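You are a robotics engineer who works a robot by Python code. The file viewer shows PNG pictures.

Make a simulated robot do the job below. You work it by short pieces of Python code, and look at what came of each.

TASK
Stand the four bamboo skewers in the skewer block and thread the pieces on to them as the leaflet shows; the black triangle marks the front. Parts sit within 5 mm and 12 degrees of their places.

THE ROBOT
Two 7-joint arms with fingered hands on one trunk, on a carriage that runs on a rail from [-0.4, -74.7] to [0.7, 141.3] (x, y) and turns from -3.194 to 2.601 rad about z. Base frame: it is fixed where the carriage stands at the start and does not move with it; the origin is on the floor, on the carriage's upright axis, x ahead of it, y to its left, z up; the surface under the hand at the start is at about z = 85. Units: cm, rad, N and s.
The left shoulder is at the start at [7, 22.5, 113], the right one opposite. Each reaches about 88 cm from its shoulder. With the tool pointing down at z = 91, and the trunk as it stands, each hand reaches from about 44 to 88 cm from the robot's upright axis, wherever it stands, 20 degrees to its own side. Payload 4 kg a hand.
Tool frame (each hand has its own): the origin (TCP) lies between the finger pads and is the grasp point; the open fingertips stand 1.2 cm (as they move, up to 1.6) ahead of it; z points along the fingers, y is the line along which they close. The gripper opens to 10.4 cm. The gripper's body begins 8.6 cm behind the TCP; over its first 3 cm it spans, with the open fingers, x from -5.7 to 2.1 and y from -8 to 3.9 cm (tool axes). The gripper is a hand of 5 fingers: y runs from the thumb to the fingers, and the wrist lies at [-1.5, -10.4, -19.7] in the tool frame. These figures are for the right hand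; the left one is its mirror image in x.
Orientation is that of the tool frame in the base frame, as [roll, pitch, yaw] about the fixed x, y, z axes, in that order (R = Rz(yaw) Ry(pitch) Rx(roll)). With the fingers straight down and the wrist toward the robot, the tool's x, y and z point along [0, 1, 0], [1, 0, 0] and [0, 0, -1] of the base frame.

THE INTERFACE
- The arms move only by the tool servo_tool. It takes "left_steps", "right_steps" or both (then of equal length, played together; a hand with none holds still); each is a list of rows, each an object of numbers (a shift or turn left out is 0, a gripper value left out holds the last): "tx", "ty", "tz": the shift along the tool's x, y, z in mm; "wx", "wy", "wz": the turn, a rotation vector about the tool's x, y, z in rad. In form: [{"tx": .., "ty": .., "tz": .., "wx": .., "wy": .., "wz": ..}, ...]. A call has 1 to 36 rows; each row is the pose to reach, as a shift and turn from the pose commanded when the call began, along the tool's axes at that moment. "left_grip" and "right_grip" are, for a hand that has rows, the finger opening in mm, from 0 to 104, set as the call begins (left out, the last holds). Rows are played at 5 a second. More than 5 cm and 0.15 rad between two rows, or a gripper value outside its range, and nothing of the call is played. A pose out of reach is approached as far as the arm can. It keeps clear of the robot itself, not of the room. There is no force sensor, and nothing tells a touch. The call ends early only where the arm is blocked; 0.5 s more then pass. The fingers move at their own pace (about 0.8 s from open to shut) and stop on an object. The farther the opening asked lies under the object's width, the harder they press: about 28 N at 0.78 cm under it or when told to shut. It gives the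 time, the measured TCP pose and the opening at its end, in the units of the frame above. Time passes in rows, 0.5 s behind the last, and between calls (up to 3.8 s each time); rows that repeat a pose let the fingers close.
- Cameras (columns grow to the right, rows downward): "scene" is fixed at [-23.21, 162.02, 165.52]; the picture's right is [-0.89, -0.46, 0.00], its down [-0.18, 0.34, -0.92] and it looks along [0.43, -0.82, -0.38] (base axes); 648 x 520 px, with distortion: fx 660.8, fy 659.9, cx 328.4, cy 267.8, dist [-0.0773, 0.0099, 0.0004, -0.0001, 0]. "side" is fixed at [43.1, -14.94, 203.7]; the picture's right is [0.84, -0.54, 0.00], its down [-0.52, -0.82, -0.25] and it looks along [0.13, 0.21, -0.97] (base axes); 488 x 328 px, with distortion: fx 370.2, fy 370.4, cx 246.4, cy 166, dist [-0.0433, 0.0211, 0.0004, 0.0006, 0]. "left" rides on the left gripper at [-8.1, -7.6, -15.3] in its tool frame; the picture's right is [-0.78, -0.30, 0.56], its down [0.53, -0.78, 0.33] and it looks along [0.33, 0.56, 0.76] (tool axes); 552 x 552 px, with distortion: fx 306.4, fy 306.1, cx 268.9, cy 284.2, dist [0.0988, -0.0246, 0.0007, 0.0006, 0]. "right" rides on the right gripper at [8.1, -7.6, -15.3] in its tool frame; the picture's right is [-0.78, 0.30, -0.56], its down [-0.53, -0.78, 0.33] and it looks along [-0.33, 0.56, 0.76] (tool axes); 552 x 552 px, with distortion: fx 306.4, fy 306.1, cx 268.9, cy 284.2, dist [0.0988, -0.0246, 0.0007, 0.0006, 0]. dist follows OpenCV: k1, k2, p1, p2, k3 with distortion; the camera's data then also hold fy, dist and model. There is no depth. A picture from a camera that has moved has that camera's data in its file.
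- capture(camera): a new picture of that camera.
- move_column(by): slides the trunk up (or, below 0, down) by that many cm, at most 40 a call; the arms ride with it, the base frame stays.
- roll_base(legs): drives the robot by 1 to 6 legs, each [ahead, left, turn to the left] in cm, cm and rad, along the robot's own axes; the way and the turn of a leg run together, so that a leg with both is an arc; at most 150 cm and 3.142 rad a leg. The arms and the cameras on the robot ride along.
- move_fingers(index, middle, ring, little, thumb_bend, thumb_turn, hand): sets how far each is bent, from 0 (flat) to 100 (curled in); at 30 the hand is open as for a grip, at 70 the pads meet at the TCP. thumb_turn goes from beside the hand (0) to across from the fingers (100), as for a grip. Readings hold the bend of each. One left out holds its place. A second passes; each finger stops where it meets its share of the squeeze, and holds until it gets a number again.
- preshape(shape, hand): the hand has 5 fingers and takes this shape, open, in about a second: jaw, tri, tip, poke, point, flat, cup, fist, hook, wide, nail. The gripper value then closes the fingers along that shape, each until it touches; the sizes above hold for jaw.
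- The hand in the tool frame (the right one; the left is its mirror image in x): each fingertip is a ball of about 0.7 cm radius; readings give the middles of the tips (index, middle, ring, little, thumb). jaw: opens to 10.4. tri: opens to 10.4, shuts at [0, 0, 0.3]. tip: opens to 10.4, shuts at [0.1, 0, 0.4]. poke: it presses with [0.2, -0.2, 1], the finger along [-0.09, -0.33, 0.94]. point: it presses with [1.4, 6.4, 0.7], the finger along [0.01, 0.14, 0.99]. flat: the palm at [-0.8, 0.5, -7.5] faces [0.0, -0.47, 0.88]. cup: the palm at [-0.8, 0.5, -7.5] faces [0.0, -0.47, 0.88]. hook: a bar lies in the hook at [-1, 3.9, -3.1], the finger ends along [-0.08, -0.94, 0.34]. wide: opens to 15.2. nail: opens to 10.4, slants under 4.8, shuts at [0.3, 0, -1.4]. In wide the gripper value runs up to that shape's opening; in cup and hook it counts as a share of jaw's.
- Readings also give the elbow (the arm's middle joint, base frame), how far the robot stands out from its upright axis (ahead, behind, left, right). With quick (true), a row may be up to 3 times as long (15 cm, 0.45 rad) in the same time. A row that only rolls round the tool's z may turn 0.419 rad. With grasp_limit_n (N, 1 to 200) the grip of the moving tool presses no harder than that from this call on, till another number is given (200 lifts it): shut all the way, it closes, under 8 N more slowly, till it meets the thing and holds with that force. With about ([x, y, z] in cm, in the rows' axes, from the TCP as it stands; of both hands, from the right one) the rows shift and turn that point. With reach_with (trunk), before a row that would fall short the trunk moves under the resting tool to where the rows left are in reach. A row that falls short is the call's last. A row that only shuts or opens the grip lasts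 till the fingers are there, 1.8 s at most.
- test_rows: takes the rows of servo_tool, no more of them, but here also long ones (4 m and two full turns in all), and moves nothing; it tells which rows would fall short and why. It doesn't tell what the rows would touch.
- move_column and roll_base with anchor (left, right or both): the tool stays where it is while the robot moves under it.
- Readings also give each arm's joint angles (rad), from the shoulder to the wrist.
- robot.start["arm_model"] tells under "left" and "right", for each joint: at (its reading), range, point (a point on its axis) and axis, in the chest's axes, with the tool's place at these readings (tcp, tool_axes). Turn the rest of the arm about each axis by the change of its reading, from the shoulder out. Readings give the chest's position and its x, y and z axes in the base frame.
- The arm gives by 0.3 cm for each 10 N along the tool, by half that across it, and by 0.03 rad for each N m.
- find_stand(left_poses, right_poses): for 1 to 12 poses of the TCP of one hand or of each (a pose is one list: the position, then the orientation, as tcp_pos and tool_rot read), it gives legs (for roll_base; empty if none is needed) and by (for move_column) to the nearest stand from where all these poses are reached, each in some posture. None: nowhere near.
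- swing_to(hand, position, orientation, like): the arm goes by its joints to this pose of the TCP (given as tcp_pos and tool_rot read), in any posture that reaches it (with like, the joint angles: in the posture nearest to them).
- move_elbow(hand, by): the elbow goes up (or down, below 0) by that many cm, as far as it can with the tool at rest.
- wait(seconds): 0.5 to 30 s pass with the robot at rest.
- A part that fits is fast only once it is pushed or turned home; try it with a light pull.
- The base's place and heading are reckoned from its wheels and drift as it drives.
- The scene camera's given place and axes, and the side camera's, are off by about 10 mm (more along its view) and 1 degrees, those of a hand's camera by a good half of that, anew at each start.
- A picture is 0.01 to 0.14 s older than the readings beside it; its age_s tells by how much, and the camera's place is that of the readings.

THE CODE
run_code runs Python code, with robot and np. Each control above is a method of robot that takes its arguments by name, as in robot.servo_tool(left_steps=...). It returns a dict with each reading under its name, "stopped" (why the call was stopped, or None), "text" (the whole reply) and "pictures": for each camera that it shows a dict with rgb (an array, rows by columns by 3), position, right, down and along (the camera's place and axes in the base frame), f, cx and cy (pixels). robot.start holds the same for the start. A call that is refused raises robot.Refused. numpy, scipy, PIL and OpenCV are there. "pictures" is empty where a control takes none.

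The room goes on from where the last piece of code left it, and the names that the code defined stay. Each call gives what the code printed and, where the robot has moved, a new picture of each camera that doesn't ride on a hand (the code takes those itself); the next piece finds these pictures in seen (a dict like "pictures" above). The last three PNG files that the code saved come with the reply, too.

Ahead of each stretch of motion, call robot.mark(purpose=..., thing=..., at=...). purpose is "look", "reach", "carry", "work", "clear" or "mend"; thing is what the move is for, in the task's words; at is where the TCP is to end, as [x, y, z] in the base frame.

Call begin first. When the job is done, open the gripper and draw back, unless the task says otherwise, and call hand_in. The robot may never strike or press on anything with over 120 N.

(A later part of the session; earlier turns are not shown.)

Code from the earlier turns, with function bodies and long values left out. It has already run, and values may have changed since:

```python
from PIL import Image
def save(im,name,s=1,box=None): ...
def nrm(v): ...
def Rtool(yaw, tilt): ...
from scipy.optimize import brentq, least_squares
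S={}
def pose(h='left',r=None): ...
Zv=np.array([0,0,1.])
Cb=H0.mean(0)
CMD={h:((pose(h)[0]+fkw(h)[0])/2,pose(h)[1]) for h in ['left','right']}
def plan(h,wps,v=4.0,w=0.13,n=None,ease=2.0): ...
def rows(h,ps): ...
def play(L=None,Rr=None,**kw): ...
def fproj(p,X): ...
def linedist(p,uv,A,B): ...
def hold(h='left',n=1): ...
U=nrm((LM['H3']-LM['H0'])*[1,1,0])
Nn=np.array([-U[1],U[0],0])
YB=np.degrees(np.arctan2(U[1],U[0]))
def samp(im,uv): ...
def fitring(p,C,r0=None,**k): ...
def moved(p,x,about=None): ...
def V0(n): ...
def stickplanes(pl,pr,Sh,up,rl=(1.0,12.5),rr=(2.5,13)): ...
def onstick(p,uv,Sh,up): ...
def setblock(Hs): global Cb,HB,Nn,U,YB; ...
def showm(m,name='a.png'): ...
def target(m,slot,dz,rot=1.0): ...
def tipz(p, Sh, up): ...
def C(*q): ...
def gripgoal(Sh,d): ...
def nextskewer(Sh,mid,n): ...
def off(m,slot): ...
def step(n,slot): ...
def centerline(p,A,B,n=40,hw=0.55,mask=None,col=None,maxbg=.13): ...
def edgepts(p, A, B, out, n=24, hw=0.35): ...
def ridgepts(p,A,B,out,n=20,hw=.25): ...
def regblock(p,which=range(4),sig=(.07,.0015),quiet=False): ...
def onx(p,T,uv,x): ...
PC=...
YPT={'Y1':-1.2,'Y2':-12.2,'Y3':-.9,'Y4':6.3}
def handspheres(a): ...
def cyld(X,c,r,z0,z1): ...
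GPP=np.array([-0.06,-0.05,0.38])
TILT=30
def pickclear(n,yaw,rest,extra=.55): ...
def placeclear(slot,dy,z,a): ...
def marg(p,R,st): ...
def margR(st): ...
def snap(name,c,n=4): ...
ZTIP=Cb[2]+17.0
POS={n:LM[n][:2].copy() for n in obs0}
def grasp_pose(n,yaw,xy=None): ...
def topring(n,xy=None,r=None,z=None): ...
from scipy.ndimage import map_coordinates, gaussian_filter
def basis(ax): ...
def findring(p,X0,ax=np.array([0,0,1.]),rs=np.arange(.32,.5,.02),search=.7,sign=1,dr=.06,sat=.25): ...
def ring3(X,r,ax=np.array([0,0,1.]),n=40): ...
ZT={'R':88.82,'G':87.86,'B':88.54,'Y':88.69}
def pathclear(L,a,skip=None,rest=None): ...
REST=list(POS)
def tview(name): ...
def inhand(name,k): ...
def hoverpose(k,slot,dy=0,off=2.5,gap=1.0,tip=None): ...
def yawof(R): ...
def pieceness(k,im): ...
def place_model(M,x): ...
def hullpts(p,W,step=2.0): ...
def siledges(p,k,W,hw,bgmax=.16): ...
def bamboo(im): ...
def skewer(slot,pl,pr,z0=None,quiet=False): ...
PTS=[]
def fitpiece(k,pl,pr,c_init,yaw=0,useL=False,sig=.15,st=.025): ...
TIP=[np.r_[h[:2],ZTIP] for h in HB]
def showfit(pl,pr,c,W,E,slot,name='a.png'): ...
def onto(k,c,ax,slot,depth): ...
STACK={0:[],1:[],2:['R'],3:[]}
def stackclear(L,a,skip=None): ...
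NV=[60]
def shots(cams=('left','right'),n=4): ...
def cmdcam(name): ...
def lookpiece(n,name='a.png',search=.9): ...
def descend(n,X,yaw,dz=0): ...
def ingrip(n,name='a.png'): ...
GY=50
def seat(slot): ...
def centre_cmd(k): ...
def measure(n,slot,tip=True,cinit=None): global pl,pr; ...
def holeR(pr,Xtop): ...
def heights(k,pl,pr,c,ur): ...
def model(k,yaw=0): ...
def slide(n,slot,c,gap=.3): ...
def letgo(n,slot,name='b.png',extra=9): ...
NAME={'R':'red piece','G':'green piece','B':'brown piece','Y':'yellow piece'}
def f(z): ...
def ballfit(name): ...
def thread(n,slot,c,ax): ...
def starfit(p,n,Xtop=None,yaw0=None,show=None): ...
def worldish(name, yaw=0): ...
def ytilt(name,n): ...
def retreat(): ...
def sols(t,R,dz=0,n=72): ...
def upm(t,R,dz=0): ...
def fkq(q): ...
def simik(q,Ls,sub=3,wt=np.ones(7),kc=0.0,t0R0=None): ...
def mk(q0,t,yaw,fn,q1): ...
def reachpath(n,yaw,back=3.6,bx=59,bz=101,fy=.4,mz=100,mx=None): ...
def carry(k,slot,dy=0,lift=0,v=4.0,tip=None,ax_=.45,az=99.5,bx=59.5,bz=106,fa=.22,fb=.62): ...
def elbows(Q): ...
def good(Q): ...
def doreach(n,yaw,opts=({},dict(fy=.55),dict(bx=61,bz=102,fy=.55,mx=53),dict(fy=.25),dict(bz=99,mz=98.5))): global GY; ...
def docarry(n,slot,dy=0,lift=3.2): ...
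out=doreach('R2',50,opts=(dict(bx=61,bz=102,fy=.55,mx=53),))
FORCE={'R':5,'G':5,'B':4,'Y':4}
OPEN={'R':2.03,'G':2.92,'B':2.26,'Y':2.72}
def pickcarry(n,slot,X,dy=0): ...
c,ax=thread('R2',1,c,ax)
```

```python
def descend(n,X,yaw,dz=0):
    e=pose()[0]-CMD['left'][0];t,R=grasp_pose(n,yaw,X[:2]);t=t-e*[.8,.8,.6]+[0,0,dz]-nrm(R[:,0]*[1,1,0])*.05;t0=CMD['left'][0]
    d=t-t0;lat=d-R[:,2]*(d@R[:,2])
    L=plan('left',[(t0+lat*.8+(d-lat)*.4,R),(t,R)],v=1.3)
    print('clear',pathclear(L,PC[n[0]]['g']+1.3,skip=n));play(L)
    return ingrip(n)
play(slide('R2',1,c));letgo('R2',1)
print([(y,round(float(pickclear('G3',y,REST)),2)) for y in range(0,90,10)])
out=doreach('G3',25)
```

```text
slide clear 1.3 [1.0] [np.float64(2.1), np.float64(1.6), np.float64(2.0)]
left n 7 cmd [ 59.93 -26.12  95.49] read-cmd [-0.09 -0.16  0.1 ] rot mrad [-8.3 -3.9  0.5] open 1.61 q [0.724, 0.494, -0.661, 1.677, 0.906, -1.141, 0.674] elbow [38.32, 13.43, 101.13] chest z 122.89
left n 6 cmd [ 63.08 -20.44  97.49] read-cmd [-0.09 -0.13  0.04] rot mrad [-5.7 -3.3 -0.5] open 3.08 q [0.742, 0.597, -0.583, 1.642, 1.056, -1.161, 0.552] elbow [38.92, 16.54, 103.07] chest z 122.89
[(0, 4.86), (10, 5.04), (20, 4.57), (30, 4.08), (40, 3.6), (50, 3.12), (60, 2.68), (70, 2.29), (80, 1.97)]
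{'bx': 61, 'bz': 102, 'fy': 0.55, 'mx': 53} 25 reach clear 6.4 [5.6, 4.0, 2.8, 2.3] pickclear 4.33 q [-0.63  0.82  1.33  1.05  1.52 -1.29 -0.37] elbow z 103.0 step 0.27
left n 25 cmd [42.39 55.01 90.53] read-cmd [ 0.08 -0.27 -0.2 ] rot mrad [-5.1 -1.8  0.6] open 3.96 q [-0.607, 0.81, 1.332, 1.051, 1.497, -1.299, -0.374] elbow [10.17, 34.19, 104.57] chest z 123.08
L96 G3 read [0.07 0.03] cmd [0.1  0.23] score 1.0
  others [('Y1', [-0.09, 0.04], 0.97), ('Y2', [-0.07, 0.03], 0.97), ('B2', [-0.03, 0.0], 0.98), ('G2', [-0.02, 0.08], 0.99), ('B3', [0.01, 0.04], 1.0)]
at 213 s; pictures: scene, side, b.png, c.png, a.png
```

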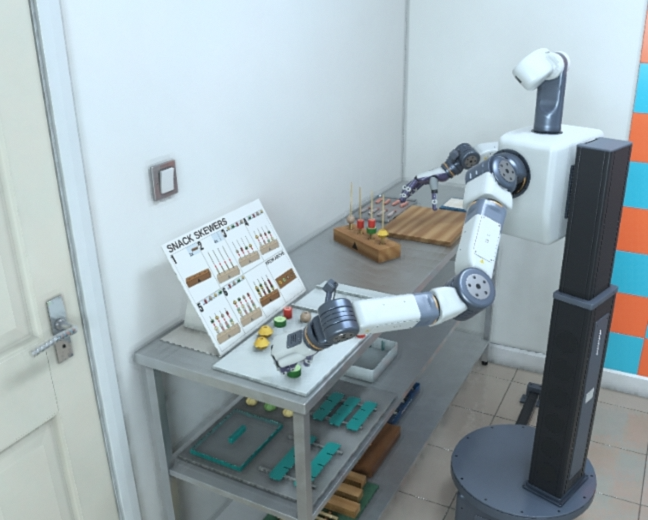

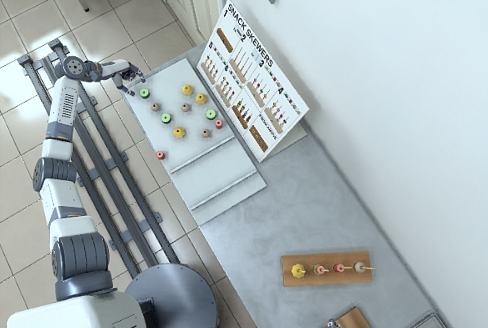

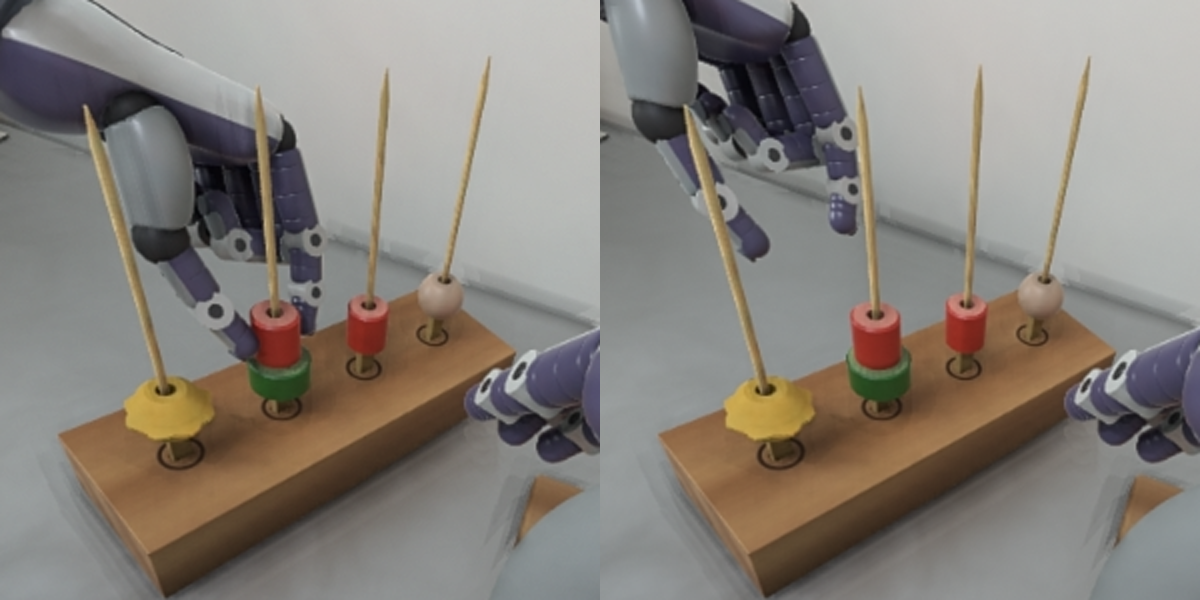

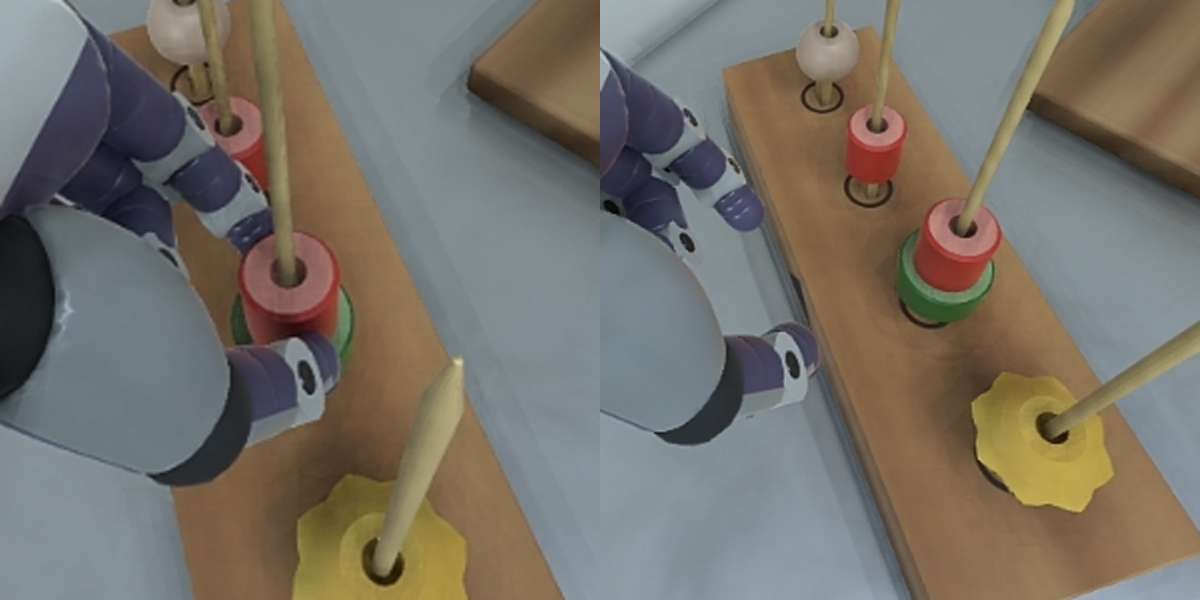

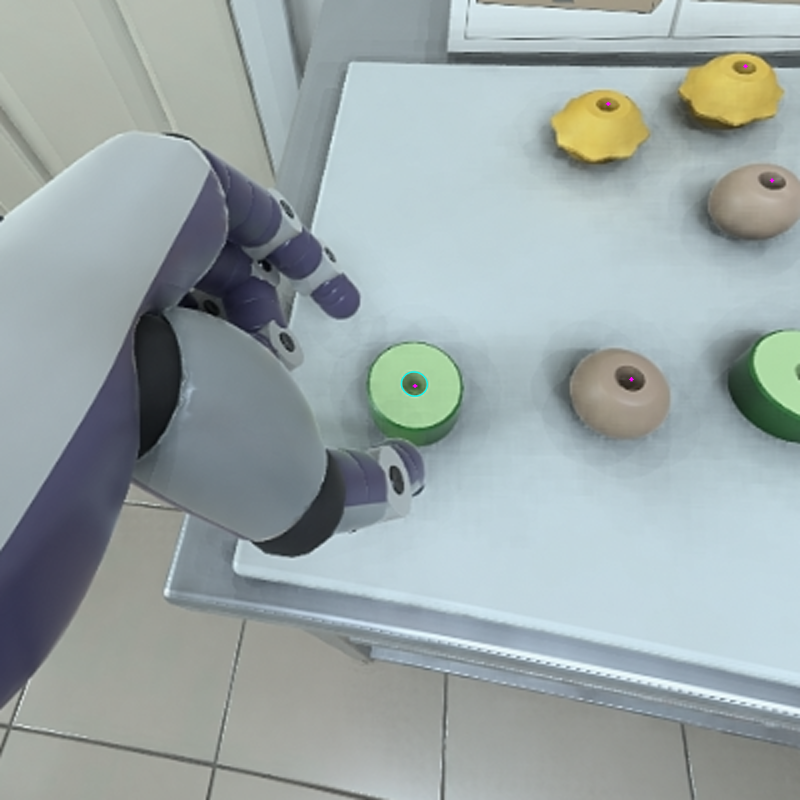

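```python
print(S['left_fingertips'])
res=pickcarry('G3',0,out[0])
```

```text
[[-0.02, 2.84, 0.48], [0.88, -0.34, -4.74], [2.47, -0.65, -5.48], [3.67, -0.86, -6.19], [-0.07, -2.92, 0.27]]
clear [6.1, 5.6, 5.1, 4.7, 4.5]
left n 5 cmd [43.18 53.59 87.53] read-cmd [-0.06 -0.3  -0.13] rot mrad [-3.8 -2.2  3.1] open 3.96 q [-0.581, 0.773, 1.258, 1.07, 1.503, -1.236, -0.379] elbow [10.07, 33.35, 103.56] chest z 122.97
L97 in grip: side -0.01 along pinch 0.06 score 0.99 open 3.96 tips [-0.02, 2.84, 0.48] [-0.07, -2.92, 0.27] tip z 1.0619606004914885
left n 1 cmd [43.18 53.59 87.53] read-cmd [ 0.03 -0.34 -0.19] rot mrad [-3.3 -1.   1.6] open 2.83 q [-0.579, 0.777, 1.257, 1.066, 1.503, -1.236, -0.38] elbow [10.12, 33.51, 103.67] chest z 122.97
L98 in grip: side -0.02 along pinch -0.09 score 1.00 open 2.83 tips [0.02, 2.01, 0.37] [-0.01, -2.45, 0.31] tip z 1.0017607101878099
{'az': 96.5, 'bz': 100, 'fa': 0.08, 'fb': 0.35} 24 clear [4.5, 4.7, 4.6, 4.6, 5.9] 3.3 piece [3.9, 3.9, 3.7, 4.2, 5.5, 6.3, 7.0] q [ 0.88  0.64 -0.55  1.95  1.09 -1.43  0.85] maxq2 1.13 elbow z 101.0
left n 24 cmd [ 55.91 -20.78 109.15] read-cmd [-0.17 -0.01  0.15] rot mrad [ 1.2 -3.2 -0.6] open 2.9 q [0.88, 0.642, -0.552, 1.955, 1.093, -1.428, 0.853] elbow [41.2, 17.28, 106.6] chest z 123.02
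L99 in grip: side -0.04 along 0.00 score 0.96 open 2.9 reg [ 0.03 -0.11  0.02] [ 0.06 -0.04 -0.01]
 tip 0 [ 54.64 -23.29 106.78] off U,N [0.14 0.4 ] [(0, 0.22, -0.0), (40, 0.04, 0.0)] cond [1.03 0.97]
 piece [ 55.57 -21.07 108.87] lean U,N deg [-0.5  0.3] edges [43] grow [0.26 0.3 ] rms px 0.31 hole 0.96 [0.1 0.8]
  vs cmd [-0.18 -0.1   0.19]
at 220 s; pictures: scene, side, b.png, a.png
```

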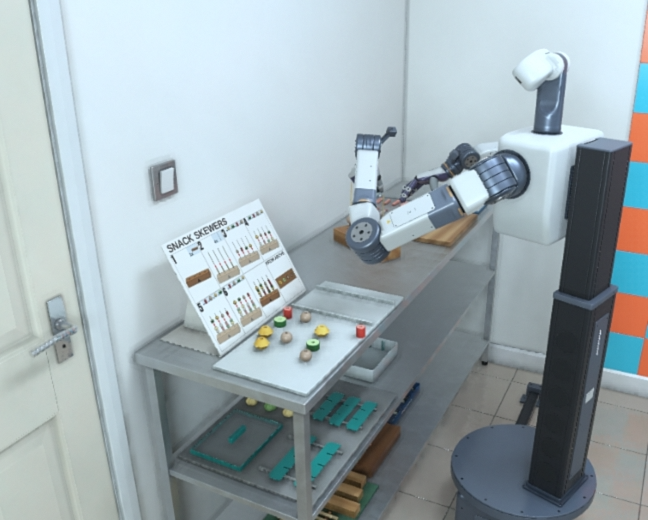

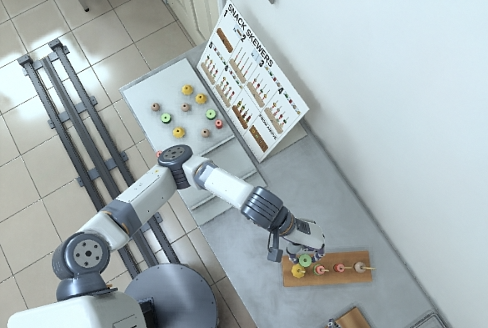

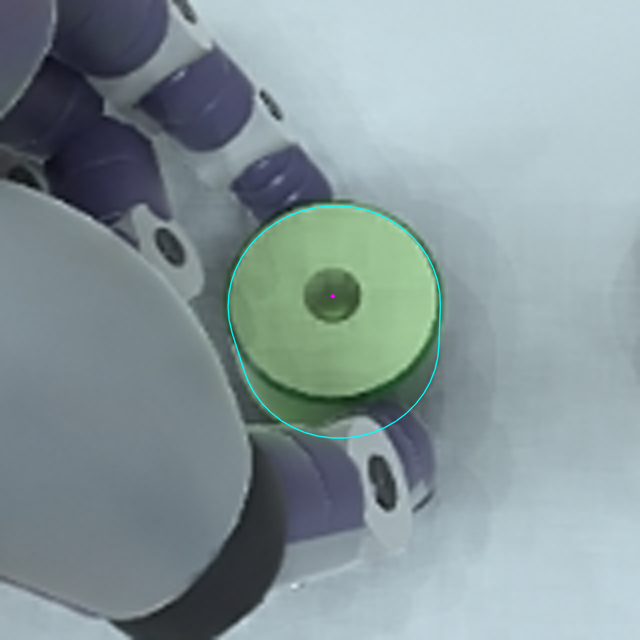

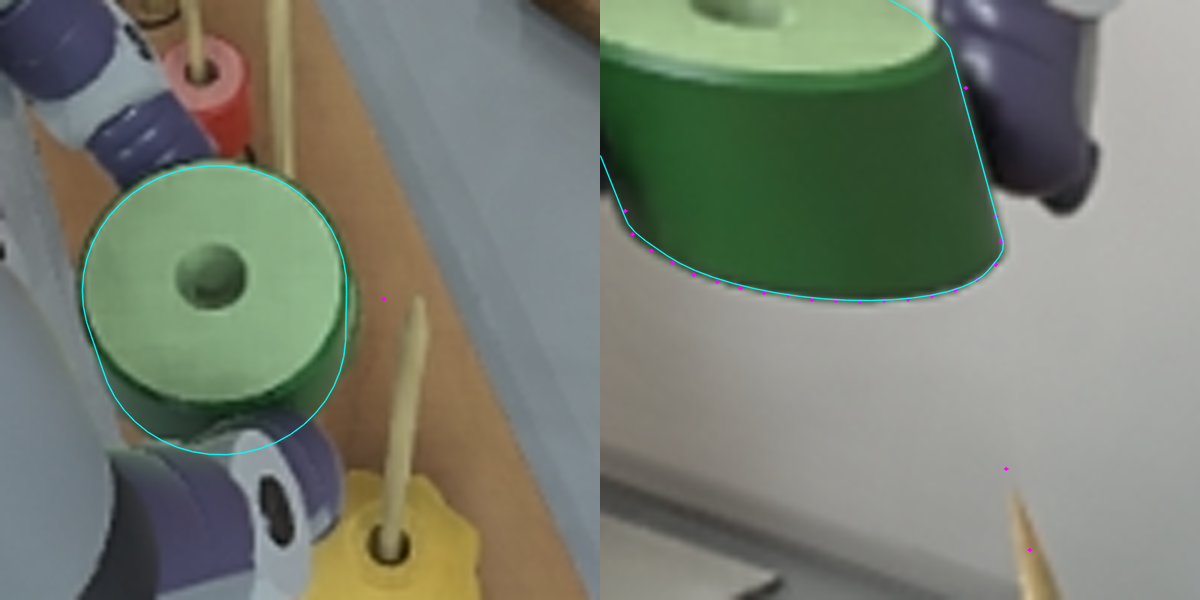

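```python
def tipsearch(slot,pl,pr,z0):
    Sh=np.r_[HB[slot][:2],Cb[2]-1.5];a=np.arange(-.8,.81,.05);A,B=np.meshgrid(a,a);T=np.r_[HB[slot][:2],ZTIP]+A.reshape(-1,1)*U+B.reshape(-1,1)*Nn
    s=(np.linspace(max(z0,100),ZTIP-.9,16)-Sh[2])/(ZTIP-Sh[2]);P=Sh+(T-Sh)[:,None]*s[None,:,None];tot=0
    for p in (pl,pr):
        im=p['rgb'].astype(np.float32);y=bamboo(im) if p is pl else (im[...,0]-im[...,2])/(im.sum(2)+30)*3
        e=nrm(np.cross(Zv,T.mean(0)-p['position']))
        def g(o): uv=fproj(p,P+e*o);return map_coordinates(y,[uv[:,1],uv[:,0]],order=1,mode='nearest').reshape(P.shape[:2])
        sc=np.clip((g(-.09)+g(0)+g(.09))/3-(g(.38)+g(-.38))/2,-.1,.4).mean(1);tot=tot+sc/max(sc.max(),.1)
    return T[tot.argmax()]
def skewer(slot,pl,pr,z0=None,quiet=False):
    z0=z0 or Cb[2]+3;Sh=np.r_[HB[slot][:2],Cb[2]-1.5];info=[];planes=[];PTS.clear();T0=tipsearch(slot,pl,pr,z0)
    for p in (pl,pr):
        tp=T0.copy();n=None
        for hw in (.55,.5):
            d=(tp-Sh)/(tp[2]-Sh[2]);c=centerline(p,Sh+d*(max(z0,99)-Sh[2]),Sh+d*(ZTIP-.8-Sh[2]),hw=hw,maxbg=.22,col=bamboo if p is pl else None)
            if len(c)<5: n=None;break
            e=nrm(np.cross(np.cross(tp-Sh,tp-p['position']),Zv));e=np.cross(e,Zv)
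            def f(x): return np.r_[linedist(p,c[:,:2],Sh+e*x[1],tp+e*x[0])/.25,x[1]/.02]
            r=least_squares(f,[0,0],loss='soft_l1');r=least_squares(f,r.x,loss='cauchy');tp=tp+e*r.x[0];n=nrm(np.cross(Sh+e*r.x[1]-p['position'],tp-p['position']))
        if n is not None: planes.append((n,n@p['position']));info.append((len(c),round(float(np.median(np.abs(r.fun))*.25),2),round(float(r.x[1]),2)));PTS.append((p,c[:,:2]))
    A=np.array([n[:2]/np.linalg.norm(n[:2]) for n,d in planes]+[[.05,0],[0,.05]]);b=np.array([(d-n[2]*ZTIP)/np.linalg.norm(n[:2]) for n,d in planes]+list(.05*T0[:2]))
    tp=np.r_[np.linalg.lstsq(A,b,rcond=None)[0],ZTIP]
    if not quiet: print(' tip',slot,tp,'off U,N',np.array([(tp-HB[slot])@U,(tp-HB[slot])@Nn]),'vs search',(tp-T0)[:2],info)
    return tp
c,ax=measure('G3',0)
```

```text
L100 in grip: side -0.05 along 0.00 score 0.96 open 2.9 reg [ 0.03 -0.11  0.02] [ 0.06 -0.04 -0.01]
 tip 0 [ 54.29 -23.61 106.78] off U,N [-0.02 -0.05] vs search [-0.02  0.01] [(37, 0.05, 0.01), (40, 0.05, 0.0)]
 piece [ 55.56 -21.07 108.87] lean U,N deg [-0.4  0.3] edges [42] grow [0.26 0.3 ] rms px 0.29 hole 0.96 [0.1 0.9]
  vs cmd [-0.18 -0.1   0.19]
at 220 s; pictures: a.png
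```

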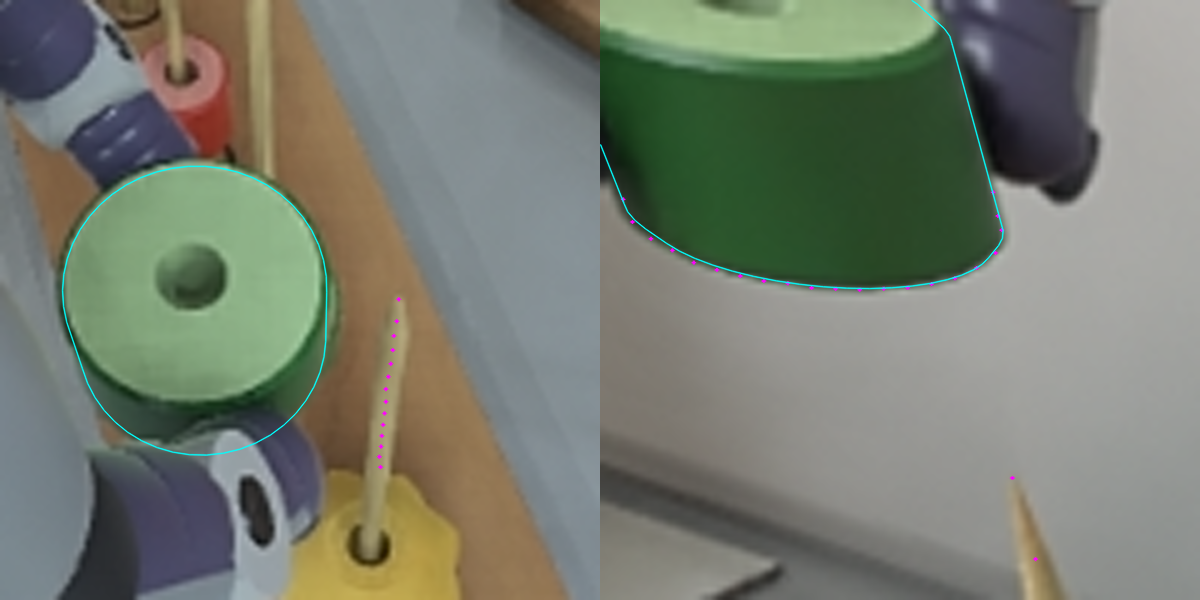

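```python
def threadplace(n,slot,c,ax):
    k=n[0];off=c-CMD['left'][0];c,ax=thread(n,slot,c,ax);e=c-CMD['left'][0]-off;dxy=np.linalg.norm((c-TIP[slot])[:2]);print('  shift',e,'to tip',dxy.round(2))
    Image.open('a.png').save('t.png')
    if abs(e[2])>.28 or dxy>.22: print('CHECK');return False
    play(slide(n,slot,c));letgo(n,slot,extra=7 if k=='Y' else 9)
    save(np.vstack([np.array(Image.open('t.png')),np.array(Image.open('b.png'))]),'b.png');import os;os.remove('c.png');os.remove('t.png');return True
if threadplace('G3',0,c,ax):
    print([(y,round(float(pickclear('Y2',y,REST)),2)) for y in (-34.7,10.3,55.3)])
    out=doreach('Y2',10.3)
```

```text
left n 9 cmd [ 54.63 -23.31 105.86] read-cmd [ 0.1  -0.04  0.12] rot mrad [-2.3 -1.3  3.4] open 2.74 q [0.827, 0.599, -0.607, 1.967, 0.998, -1.377, 0.883] elbow [40.21, 15.98, 104.61] chest z 123.02
L101 in grip: side -0.08 along 0.00 score 0.98 open 2.74 reg [-0.03 -0.15  0.01] [ 0.05 -0.03 -0.01]
 piece [ 54.52 -23.48 105.52] lean U,N deg [ 0.3 -0.3] edges [35] grow [0.35 0.3 ] rms px 0.33 hole 0.97 [0.1 0.4]
  vs cmd [0.05 0.02 0.13]
  shift [ 0.23  0.12 -0.06] to tip 0.27
CHECK
at 223 s; pictures: scene, side, a.png, t.png
```

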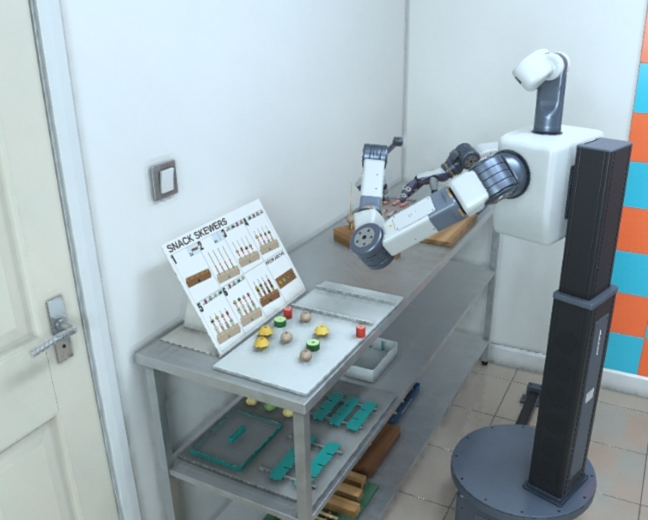

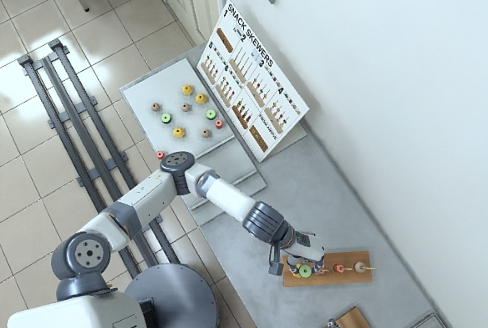

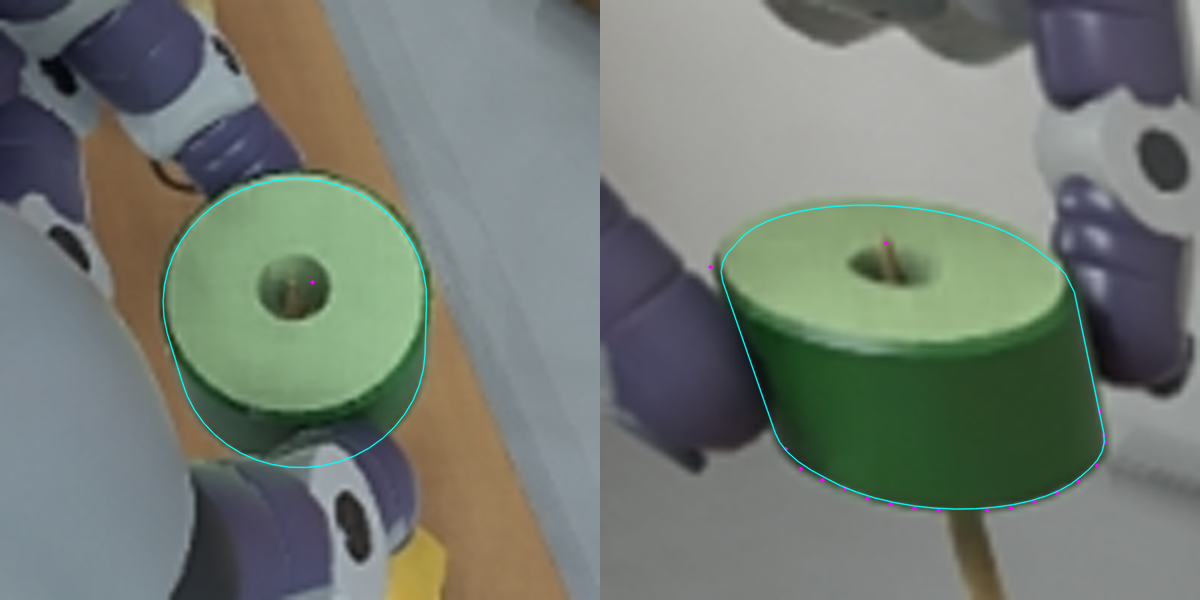

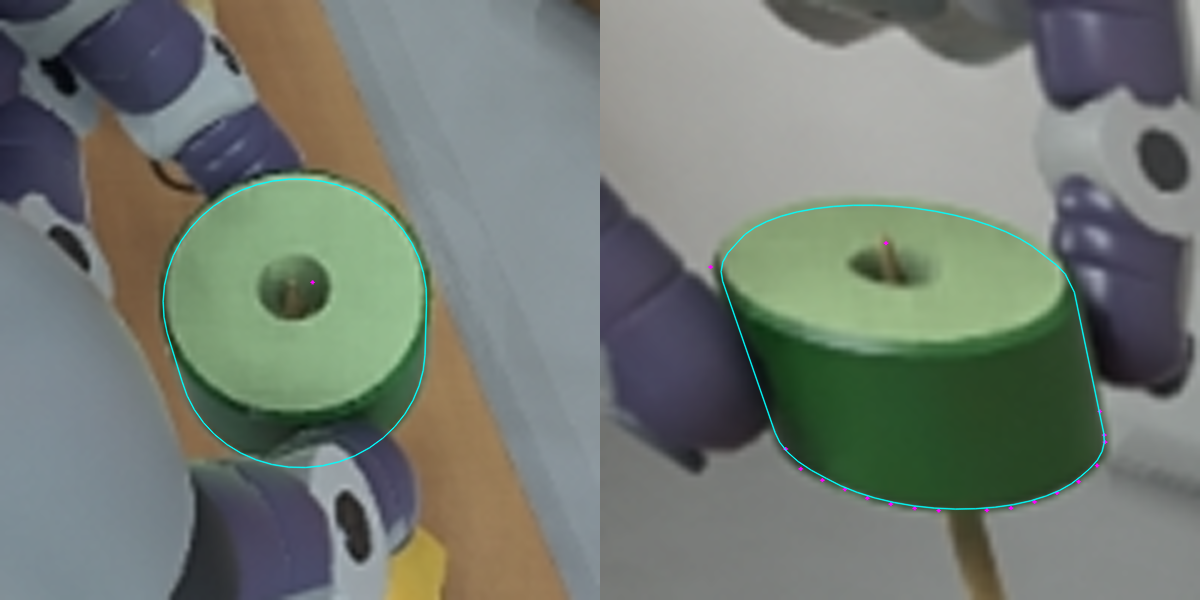

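```python
def carry(k,slot,dy=0,lift=0,v=4.0,tip=None,ax_=.45,az=99.5,bx=59.5,bz=106,fa=.22,fb=.62):
    t0,R0=CMD['left'];y0=yawof(R0);te,Re=hoverpose(k,slot,dy,tip=tip);y1=YB+dy
    w=[]
    if lift: w.append((t0+[0,-.15,lift],R0))
    b=np.r_[bx,8,bz];a=t0+(b-t0)*[ax_,.3,0];a[2]=az;c=te+[1.2+(b[0]-te[0])*.15,10,.3-(106-bz)*.25]
    w+=[(a,Rtool(y0+(y1-y0)*fa,TILT)),(b,Rtool(y0+(y1-y0)*fb,TILT)),(c,Rtool(y0+(y1-y0)*(.8+fb*.2),TILT)),(te+Nn*2+Zv*.35,Re),(te,Re)]
    return plan('left',w,v=v,ease=3)
c=np.array([54.52,-23.48,105.52])
play(slide('G3',0,c));letgo('G3',0)
print([(y,round(float(pickclear('Y2',y,REST)),2)) for y in (-34.7,10.3,55.3)])
out=doreach('Y2',10.3)
```

```text
slide clear 1.5 [1.0] [np.float64(1.6), np.float64(1.8)]
left n 7 cmd [ 54.43 -23.41  95.92] read-cmd [ 0.06 -0.03  0.17] rot mrad [-2.3 -1.3  3.4] open 2.7 q [0.625, 0.613, -0.656, 1.923, 0.881, -1.169, 0.801] elbow [36.14, 17.71, 100.93] chest z 123.02
left n 6 cmd [ 57.58 -17.72  97.92] read-cmd [ 0.1  -0.13  0.12] rot mrad [-2.3 -1.3  3.4] open 4.18 q [0.637, 0.73, -0.567, 1.881, 1.058, -1.161, 0.677] elbow [36.44, 21.17, 103.28] chest z 123.02
[(-34.7, 1.09), (10.3, 2.75), (55.3, 1.09)]
{} 21 reach clear 6.5 [5.1, 3.4, 2.2, 1.7] pickclear 2.75 q [-0.33  1.08  0.8   0.85  1.7  -1.22 -0.46] elbow z 103.0 step 0.32
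left n 21 cmd [56.08 48.13 90.79] read-cmd [-0.05 -0.18 -0.19] rot mrad [-2.  -2.6 -2.3] open 4.71 q [-0.298, 1.065, 0.819, 0.852, 1.655, -1.234, -0.461] elbow [20.19, 35.45, 108.17] chest z 123.06
L104 Y2 read [ 0.02 -0.03] cmd [-0.01  0.16] score 0.98
  others [('G1', [0.02, -0.03], 0.97), ('Y1', [-0.02, -0.01], 0.98), ('B2', [-0.01, -0.05], 0.99)]
at 231 s; pictures: scene, side, b.png, c.png, a.png
```

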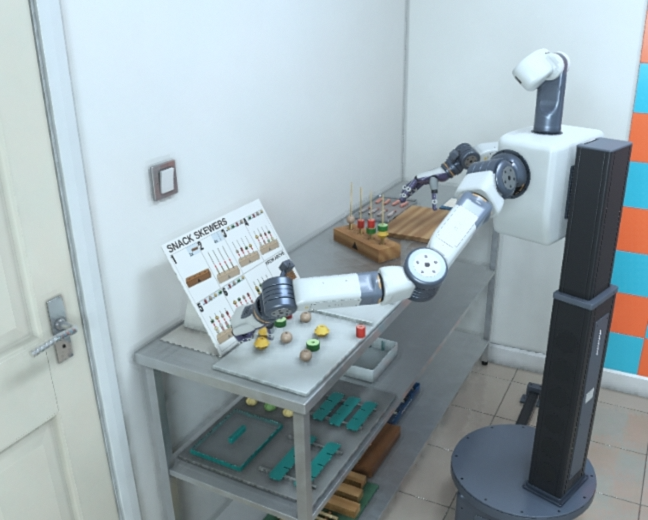

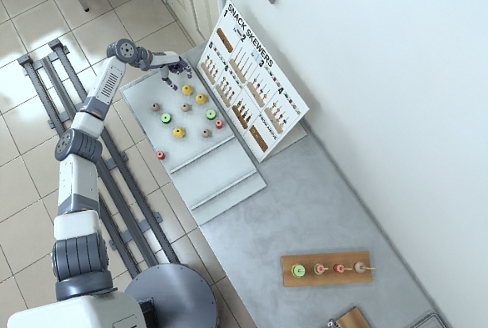

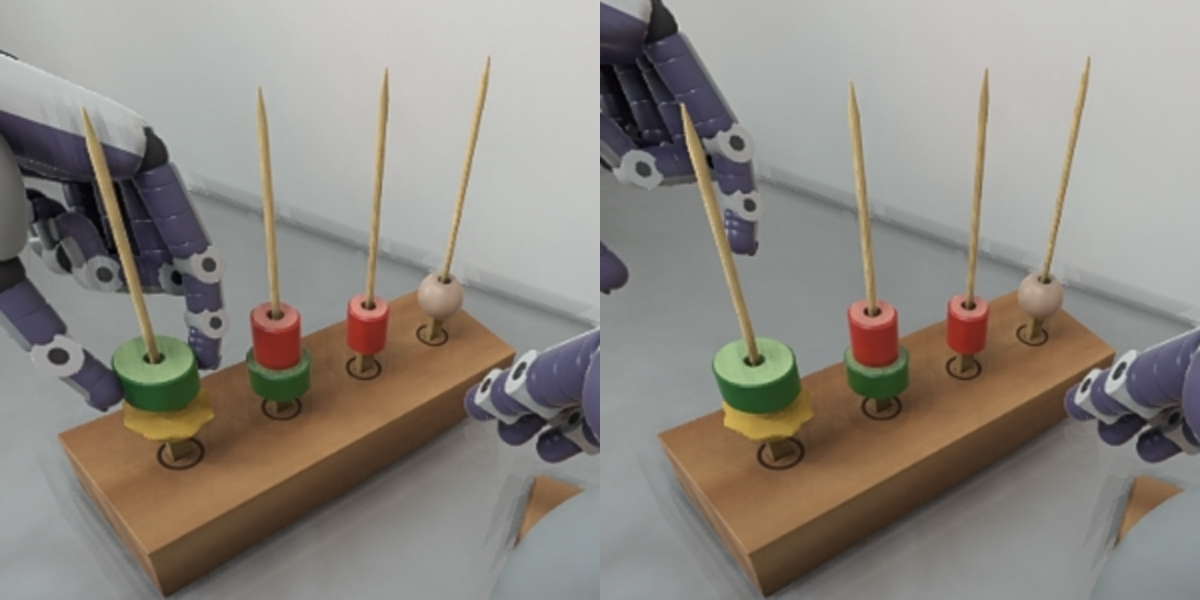

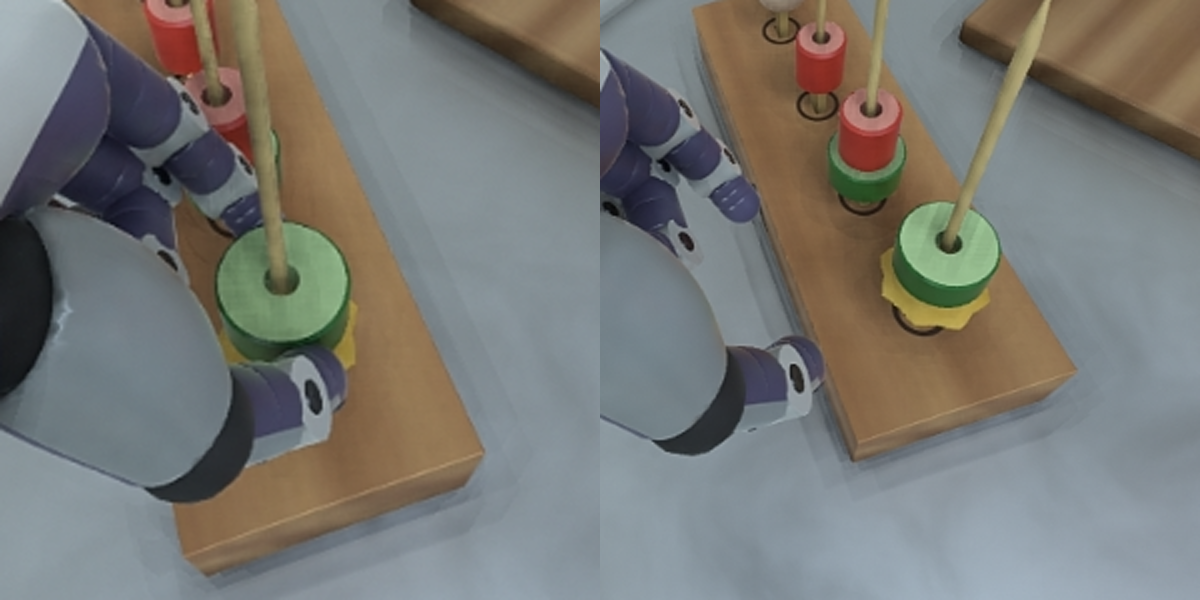

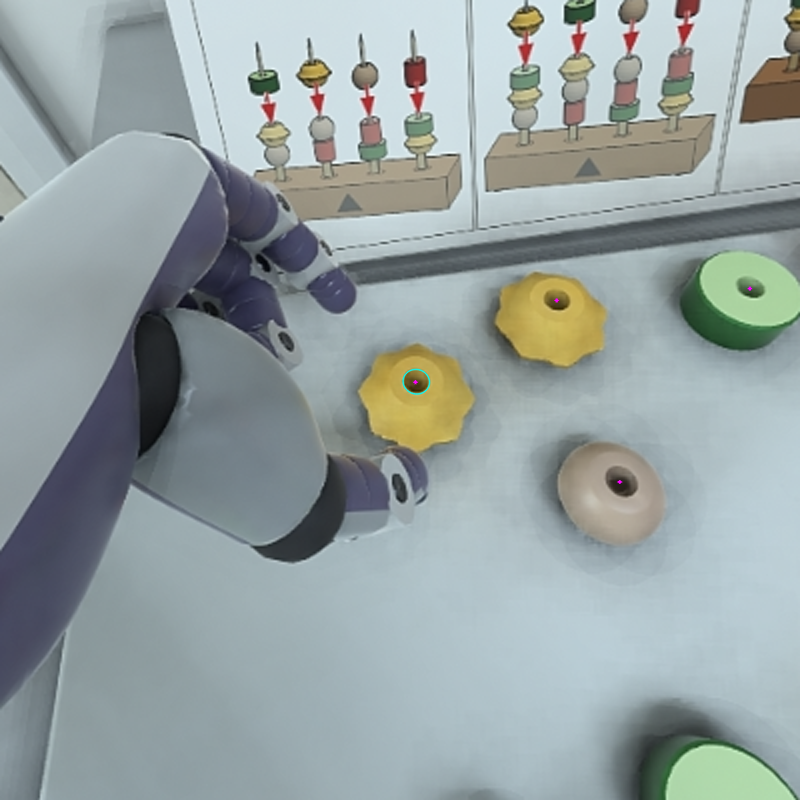

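```python
def hoverpose(k,slot,dy=0,off=None,gap=1.0,tip=None):
    off=off or (3.3 if k=='Y' else 2.6)
    R=Rtool(YB+dy,TILT);c=np.r_[(HB[slot] if tip is None else tip)[:2],ZTIP+gap+PC[k]['gz']]+Nn*off
    return c-R@GPP,R
print([(dy,placeclear(3,dy,seat(3)+1.6,2.9)) for dy in (-22.5,22.5)])
res=pickcarry('Y2',3,out[0],dy=-22.5)
```

```text
[(-22.5, [np.float64(2.7), np.float64(1.6)]), (22.5, [np.float64(0.4), np.float64(1.6)])]
clear [4.5, 4.0, 3.4, 3.0, 2.8]
left n 5 cmd [56.48 46.43 87.78] read-cmd [-0.05 -0.28 -0.12] rot mrad [ 0.2 -3.1 -1.8] open 4.71 q [-0.272, 1.007, 0.771, 0.885, 1.632, -1.183, -0.464] elbow [19.87, 34.56, 106.15] chest z 123.06
L105 in grip: side -0.12 along pinch 0.01 score 0.99 open 4.71 tips [0.04, 3.12, 0.39] [-0.01, -3.21, 0.29] tip z 1.3208540447327266
left n 1 cmd [56.48 46.43 87.78] read-cmd [-0.05 -0.28 -0.12] rot mrad [ 0.2 -3.1 -1.8] open 2.53 q [-0.272, 1.007, 0.771, 0.885, 1.632, -1.183, -0.464] elbow [19.87, 34.56, 106.15] chest z 123.06
L106 in grip: side -0.14 along pinch 0.16 score 0.99 open 2.53 tips [0.0, 2.06, 0.39] [0.01, -1.97, 0.3] tip z 1.3208540447327266
L106 lean along pinch, side (deg) [-0.7  0.8] yaw -12.3 scale 0.992 78 1.74
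dy -22.421248683499513
{'az': 96, 'bz': 98.5, 'fa': 0.05, 'fb': 0.28} 24 clear [3.1, 3.5, 3.8, 4.9, 6.6] 3.1 piece [1.9, 1.9, 2.6, 4.3, 5.5, 5.9, 6.4] q [ 1.36  0.19 -0.63  0.65  1.33 -1.38 -0.15] maxq2 1.16 elbow z 107.0
left n 24 cmd [ 71.97 -29.33 109.41] read-cmd [-0.03 -0.1   0.19] rot mrad [-2.  -1.1  1.8] open 2.53 q [1.365, 0.183, -0.618, 0.641, 1.325, -1.384, -0.155] elbow [46.74, 0.17, 117.95] chest z 123.04
L107 in grip: side -0.17 along 0.17 score 0.95 open 2.53 reg [ 0.03 -0.   -0.  ] [ 0.07 -0.04 -0.01]
 tip 3 [ 69.87 -32.8  106.78] off U,N [ 0.   -0.53] vs search [0.01 0.01] [(40, 0.06, -0.0), (40, 0.03, 0.0)]
 piece [ 71.98 -29.55 109.31] lean U,N deg [1.4 0.6] edges [42] grow [0.01 0.3 ] rms px 0.36 hole 0.94 [-0.1  0.2]
  vs cmd [ 0.23 -0.1   0.23]
at 240 s; pictures: scene, side, b.png, a.png
```

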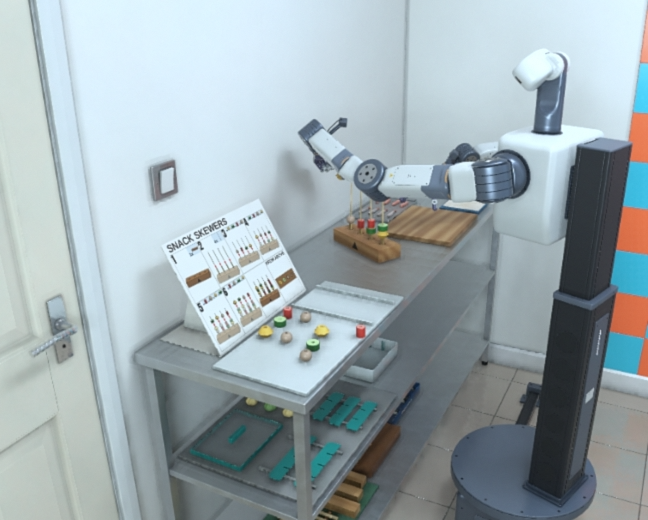

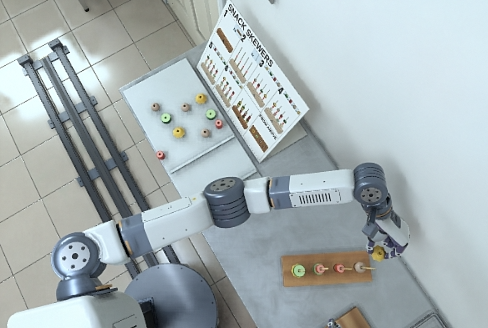

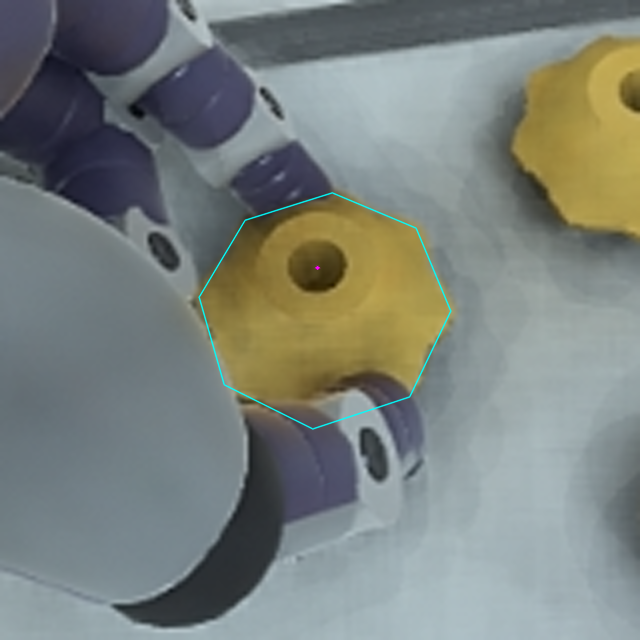

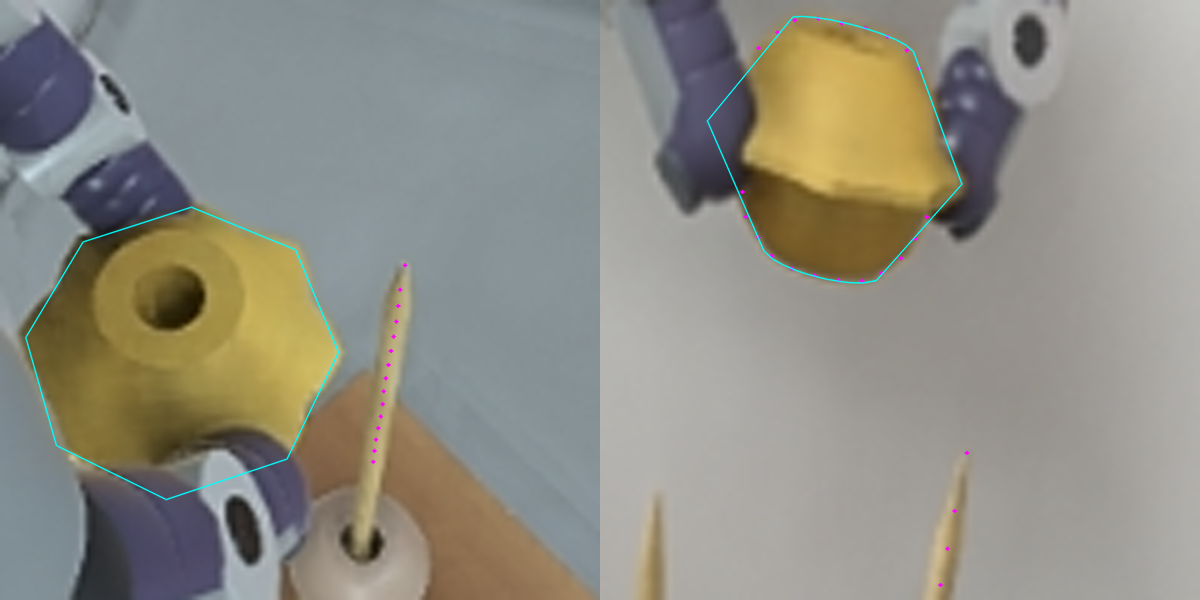

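```python
c,ax=res
def retreat(t=None,R=None):
    keep=CMD['left']
    if t is not None: CMD['left']=(t,R)
    t,R=CMD['left'];d=nrm(R[:,0]*[1,1,0]+Nn*.5);L=plan('left',[(t+d*3.2+Zv*.5,R),(t+d*3.2+nrm(Nn+[-.3,0,0])*3.3+Zv*2,R)],v=2.2);CMD['left']=keep;return L
def precheck(n,slot):
    k=n[0];t,R=CMD['left'];dn=np.r_[HB[slot][:2],seat(slot)+PC[k]['gz']+.3]-R@GPP;Lr=retreat(dn,R);up=np.r_[dn[:2],t[2]]
    r=robot.test_rows(left_steps=rows('left',[(up+(dn-up)*s,R) for s in np.linspace(0,1,6)]+Lr));ok='every row is in reach' in r['text']
    STACK[slot].append(k);a=PC[k]['g']+.7+.45;print('retreat',stackclear(Lr,a),pathclear(Lr,a),ok);STACK[slot].pop()
    if not ok: print(r['text'])
    return ok
def threadplace(n,slot,c,ax):
    import os
    if not precheck(n,slot): return False
    k=n[0];off=c-CMD['left'][0];c,ax=thread(n,slot,c,ax);e=c-CMD['left'][0]-off;dxy=np.linalg.norm((c-TIP[slot])[:2]);print('  shift',e,'to tip',dxy.round(2));globals()['CL']=c
    tt=np.array(Image.open('a.png'))
    if abs(e[2])>.28 or dxy>.3: print('CHECK');return False
    play(slide(n,slot,c));letgo(n,slot,extra=5 if k=='Y' else 8)
    save(np.vstack([tt,np.array(Image.open('b.png'))]),'b.png');os.remove('c.png');return True
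if threadplace('Y2',3,c,ax):
    print([(y,round(float(pickclear('B3',y,REST)),2)) for y in range(0,70,10)])
    out=doreach('B3',20)
```

```text
retreat [0.3, 1.1, 2.0, 3.1, 3.6] [2.1, 2.8, 3.6, 4.4, 4.8] True
left n 10 cmd [ 69.89 -32.58 105.28] read-cmd [ 0.13 -0.13  0.12] rot mrad [-2.   0.2 -0.7] open 2.53 q [1.265, 0.152, -0.63, 0.735, 1.283, -1.314, -0.101] elbow [45.8, -0.84, 114.27] chest z 123.04
L108 in grip: side -0.16 along 0.17 score 0.99 open 2.53 reg [-0.04 -0.06  0.03] [ 0.07 -0.04 -0.01]
 piece [ 69.9  -32.87 105.13] lean U,N deg [0.9 0.8] edges [35] grow [0.03 0.3 ] rms px 0.53 hole 0.99 [-0.  -0.1]
  vs cmd [ 0.23 -0.17  0.18]
  shift [-0.   -0.07 -0.05] to tip 0.08
slide clear 1.3 [1.5] [np.float64(2.6), np.float64(1.6)]
left n 7 cmd [ 70.11 -32.04  96.03] read-cmd [ 0.07 -0.1   0.03] rot mrad [-2.   0.2 -0.7] open 2.53 q [1.15, 0.129, -0.611, 0.644, 1.276, -1.204, -0.253] elbow [44.45, -0.95, 110.51] chest z 123.04
left n 6 cmd [ 72.99 -26.48  98.03] read-cmd [ 0.19 -0.1   0.17] rot mrad [-3.3  0.5  0.8] open 4.14 q [1.216, 0.188, -0.564, 0.543, 1.309, -1.279, -0.363] elbow [45.66, 0.68, 113.13] chest z 123.04
[(0, 3.39), (10, 3.83), (20, 3.58), (30, 3.15), (40, 2.69), (50, 2.24), (60, 1.8)]
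{} 25 reach clear 4.4 [5.2, 3.6, 2.4, 1.9] pickclear 3.58 q [-0.6   0.7   1.3   1.32  1.46 -1.33 -0.27] elbow z 105.0 step 0.24
left n 25 cmd [43.28 48.36 90.74] read-cmd [ 0.11 -0.02 -0.12] rot mrad [-8.   0.4 -0.7] open 4.08 q [-0.618, 0.709, 1.281, 1.318, 1.489, -1.309, -0.264] elbow [7.92, 32.4, 102.78] chest z 122.95
L111 B3 read [0.04 0.13] cmd [-0.09  0.11] score 1.0
  others [('R1', [0.01, 0.08], 0.94), ('G1', [0.0, 0.11], 0.94), ('Y1', [-0.06, 0.11], 0.96), ('B2', [0.0, 0.09], 0.97), ('Y3', [-0.03, 0.17], 0.99), ('G2', [0.01, 0.14], 0.99)]
at 252 s; pictures: scene, side, b.png, a.png
```

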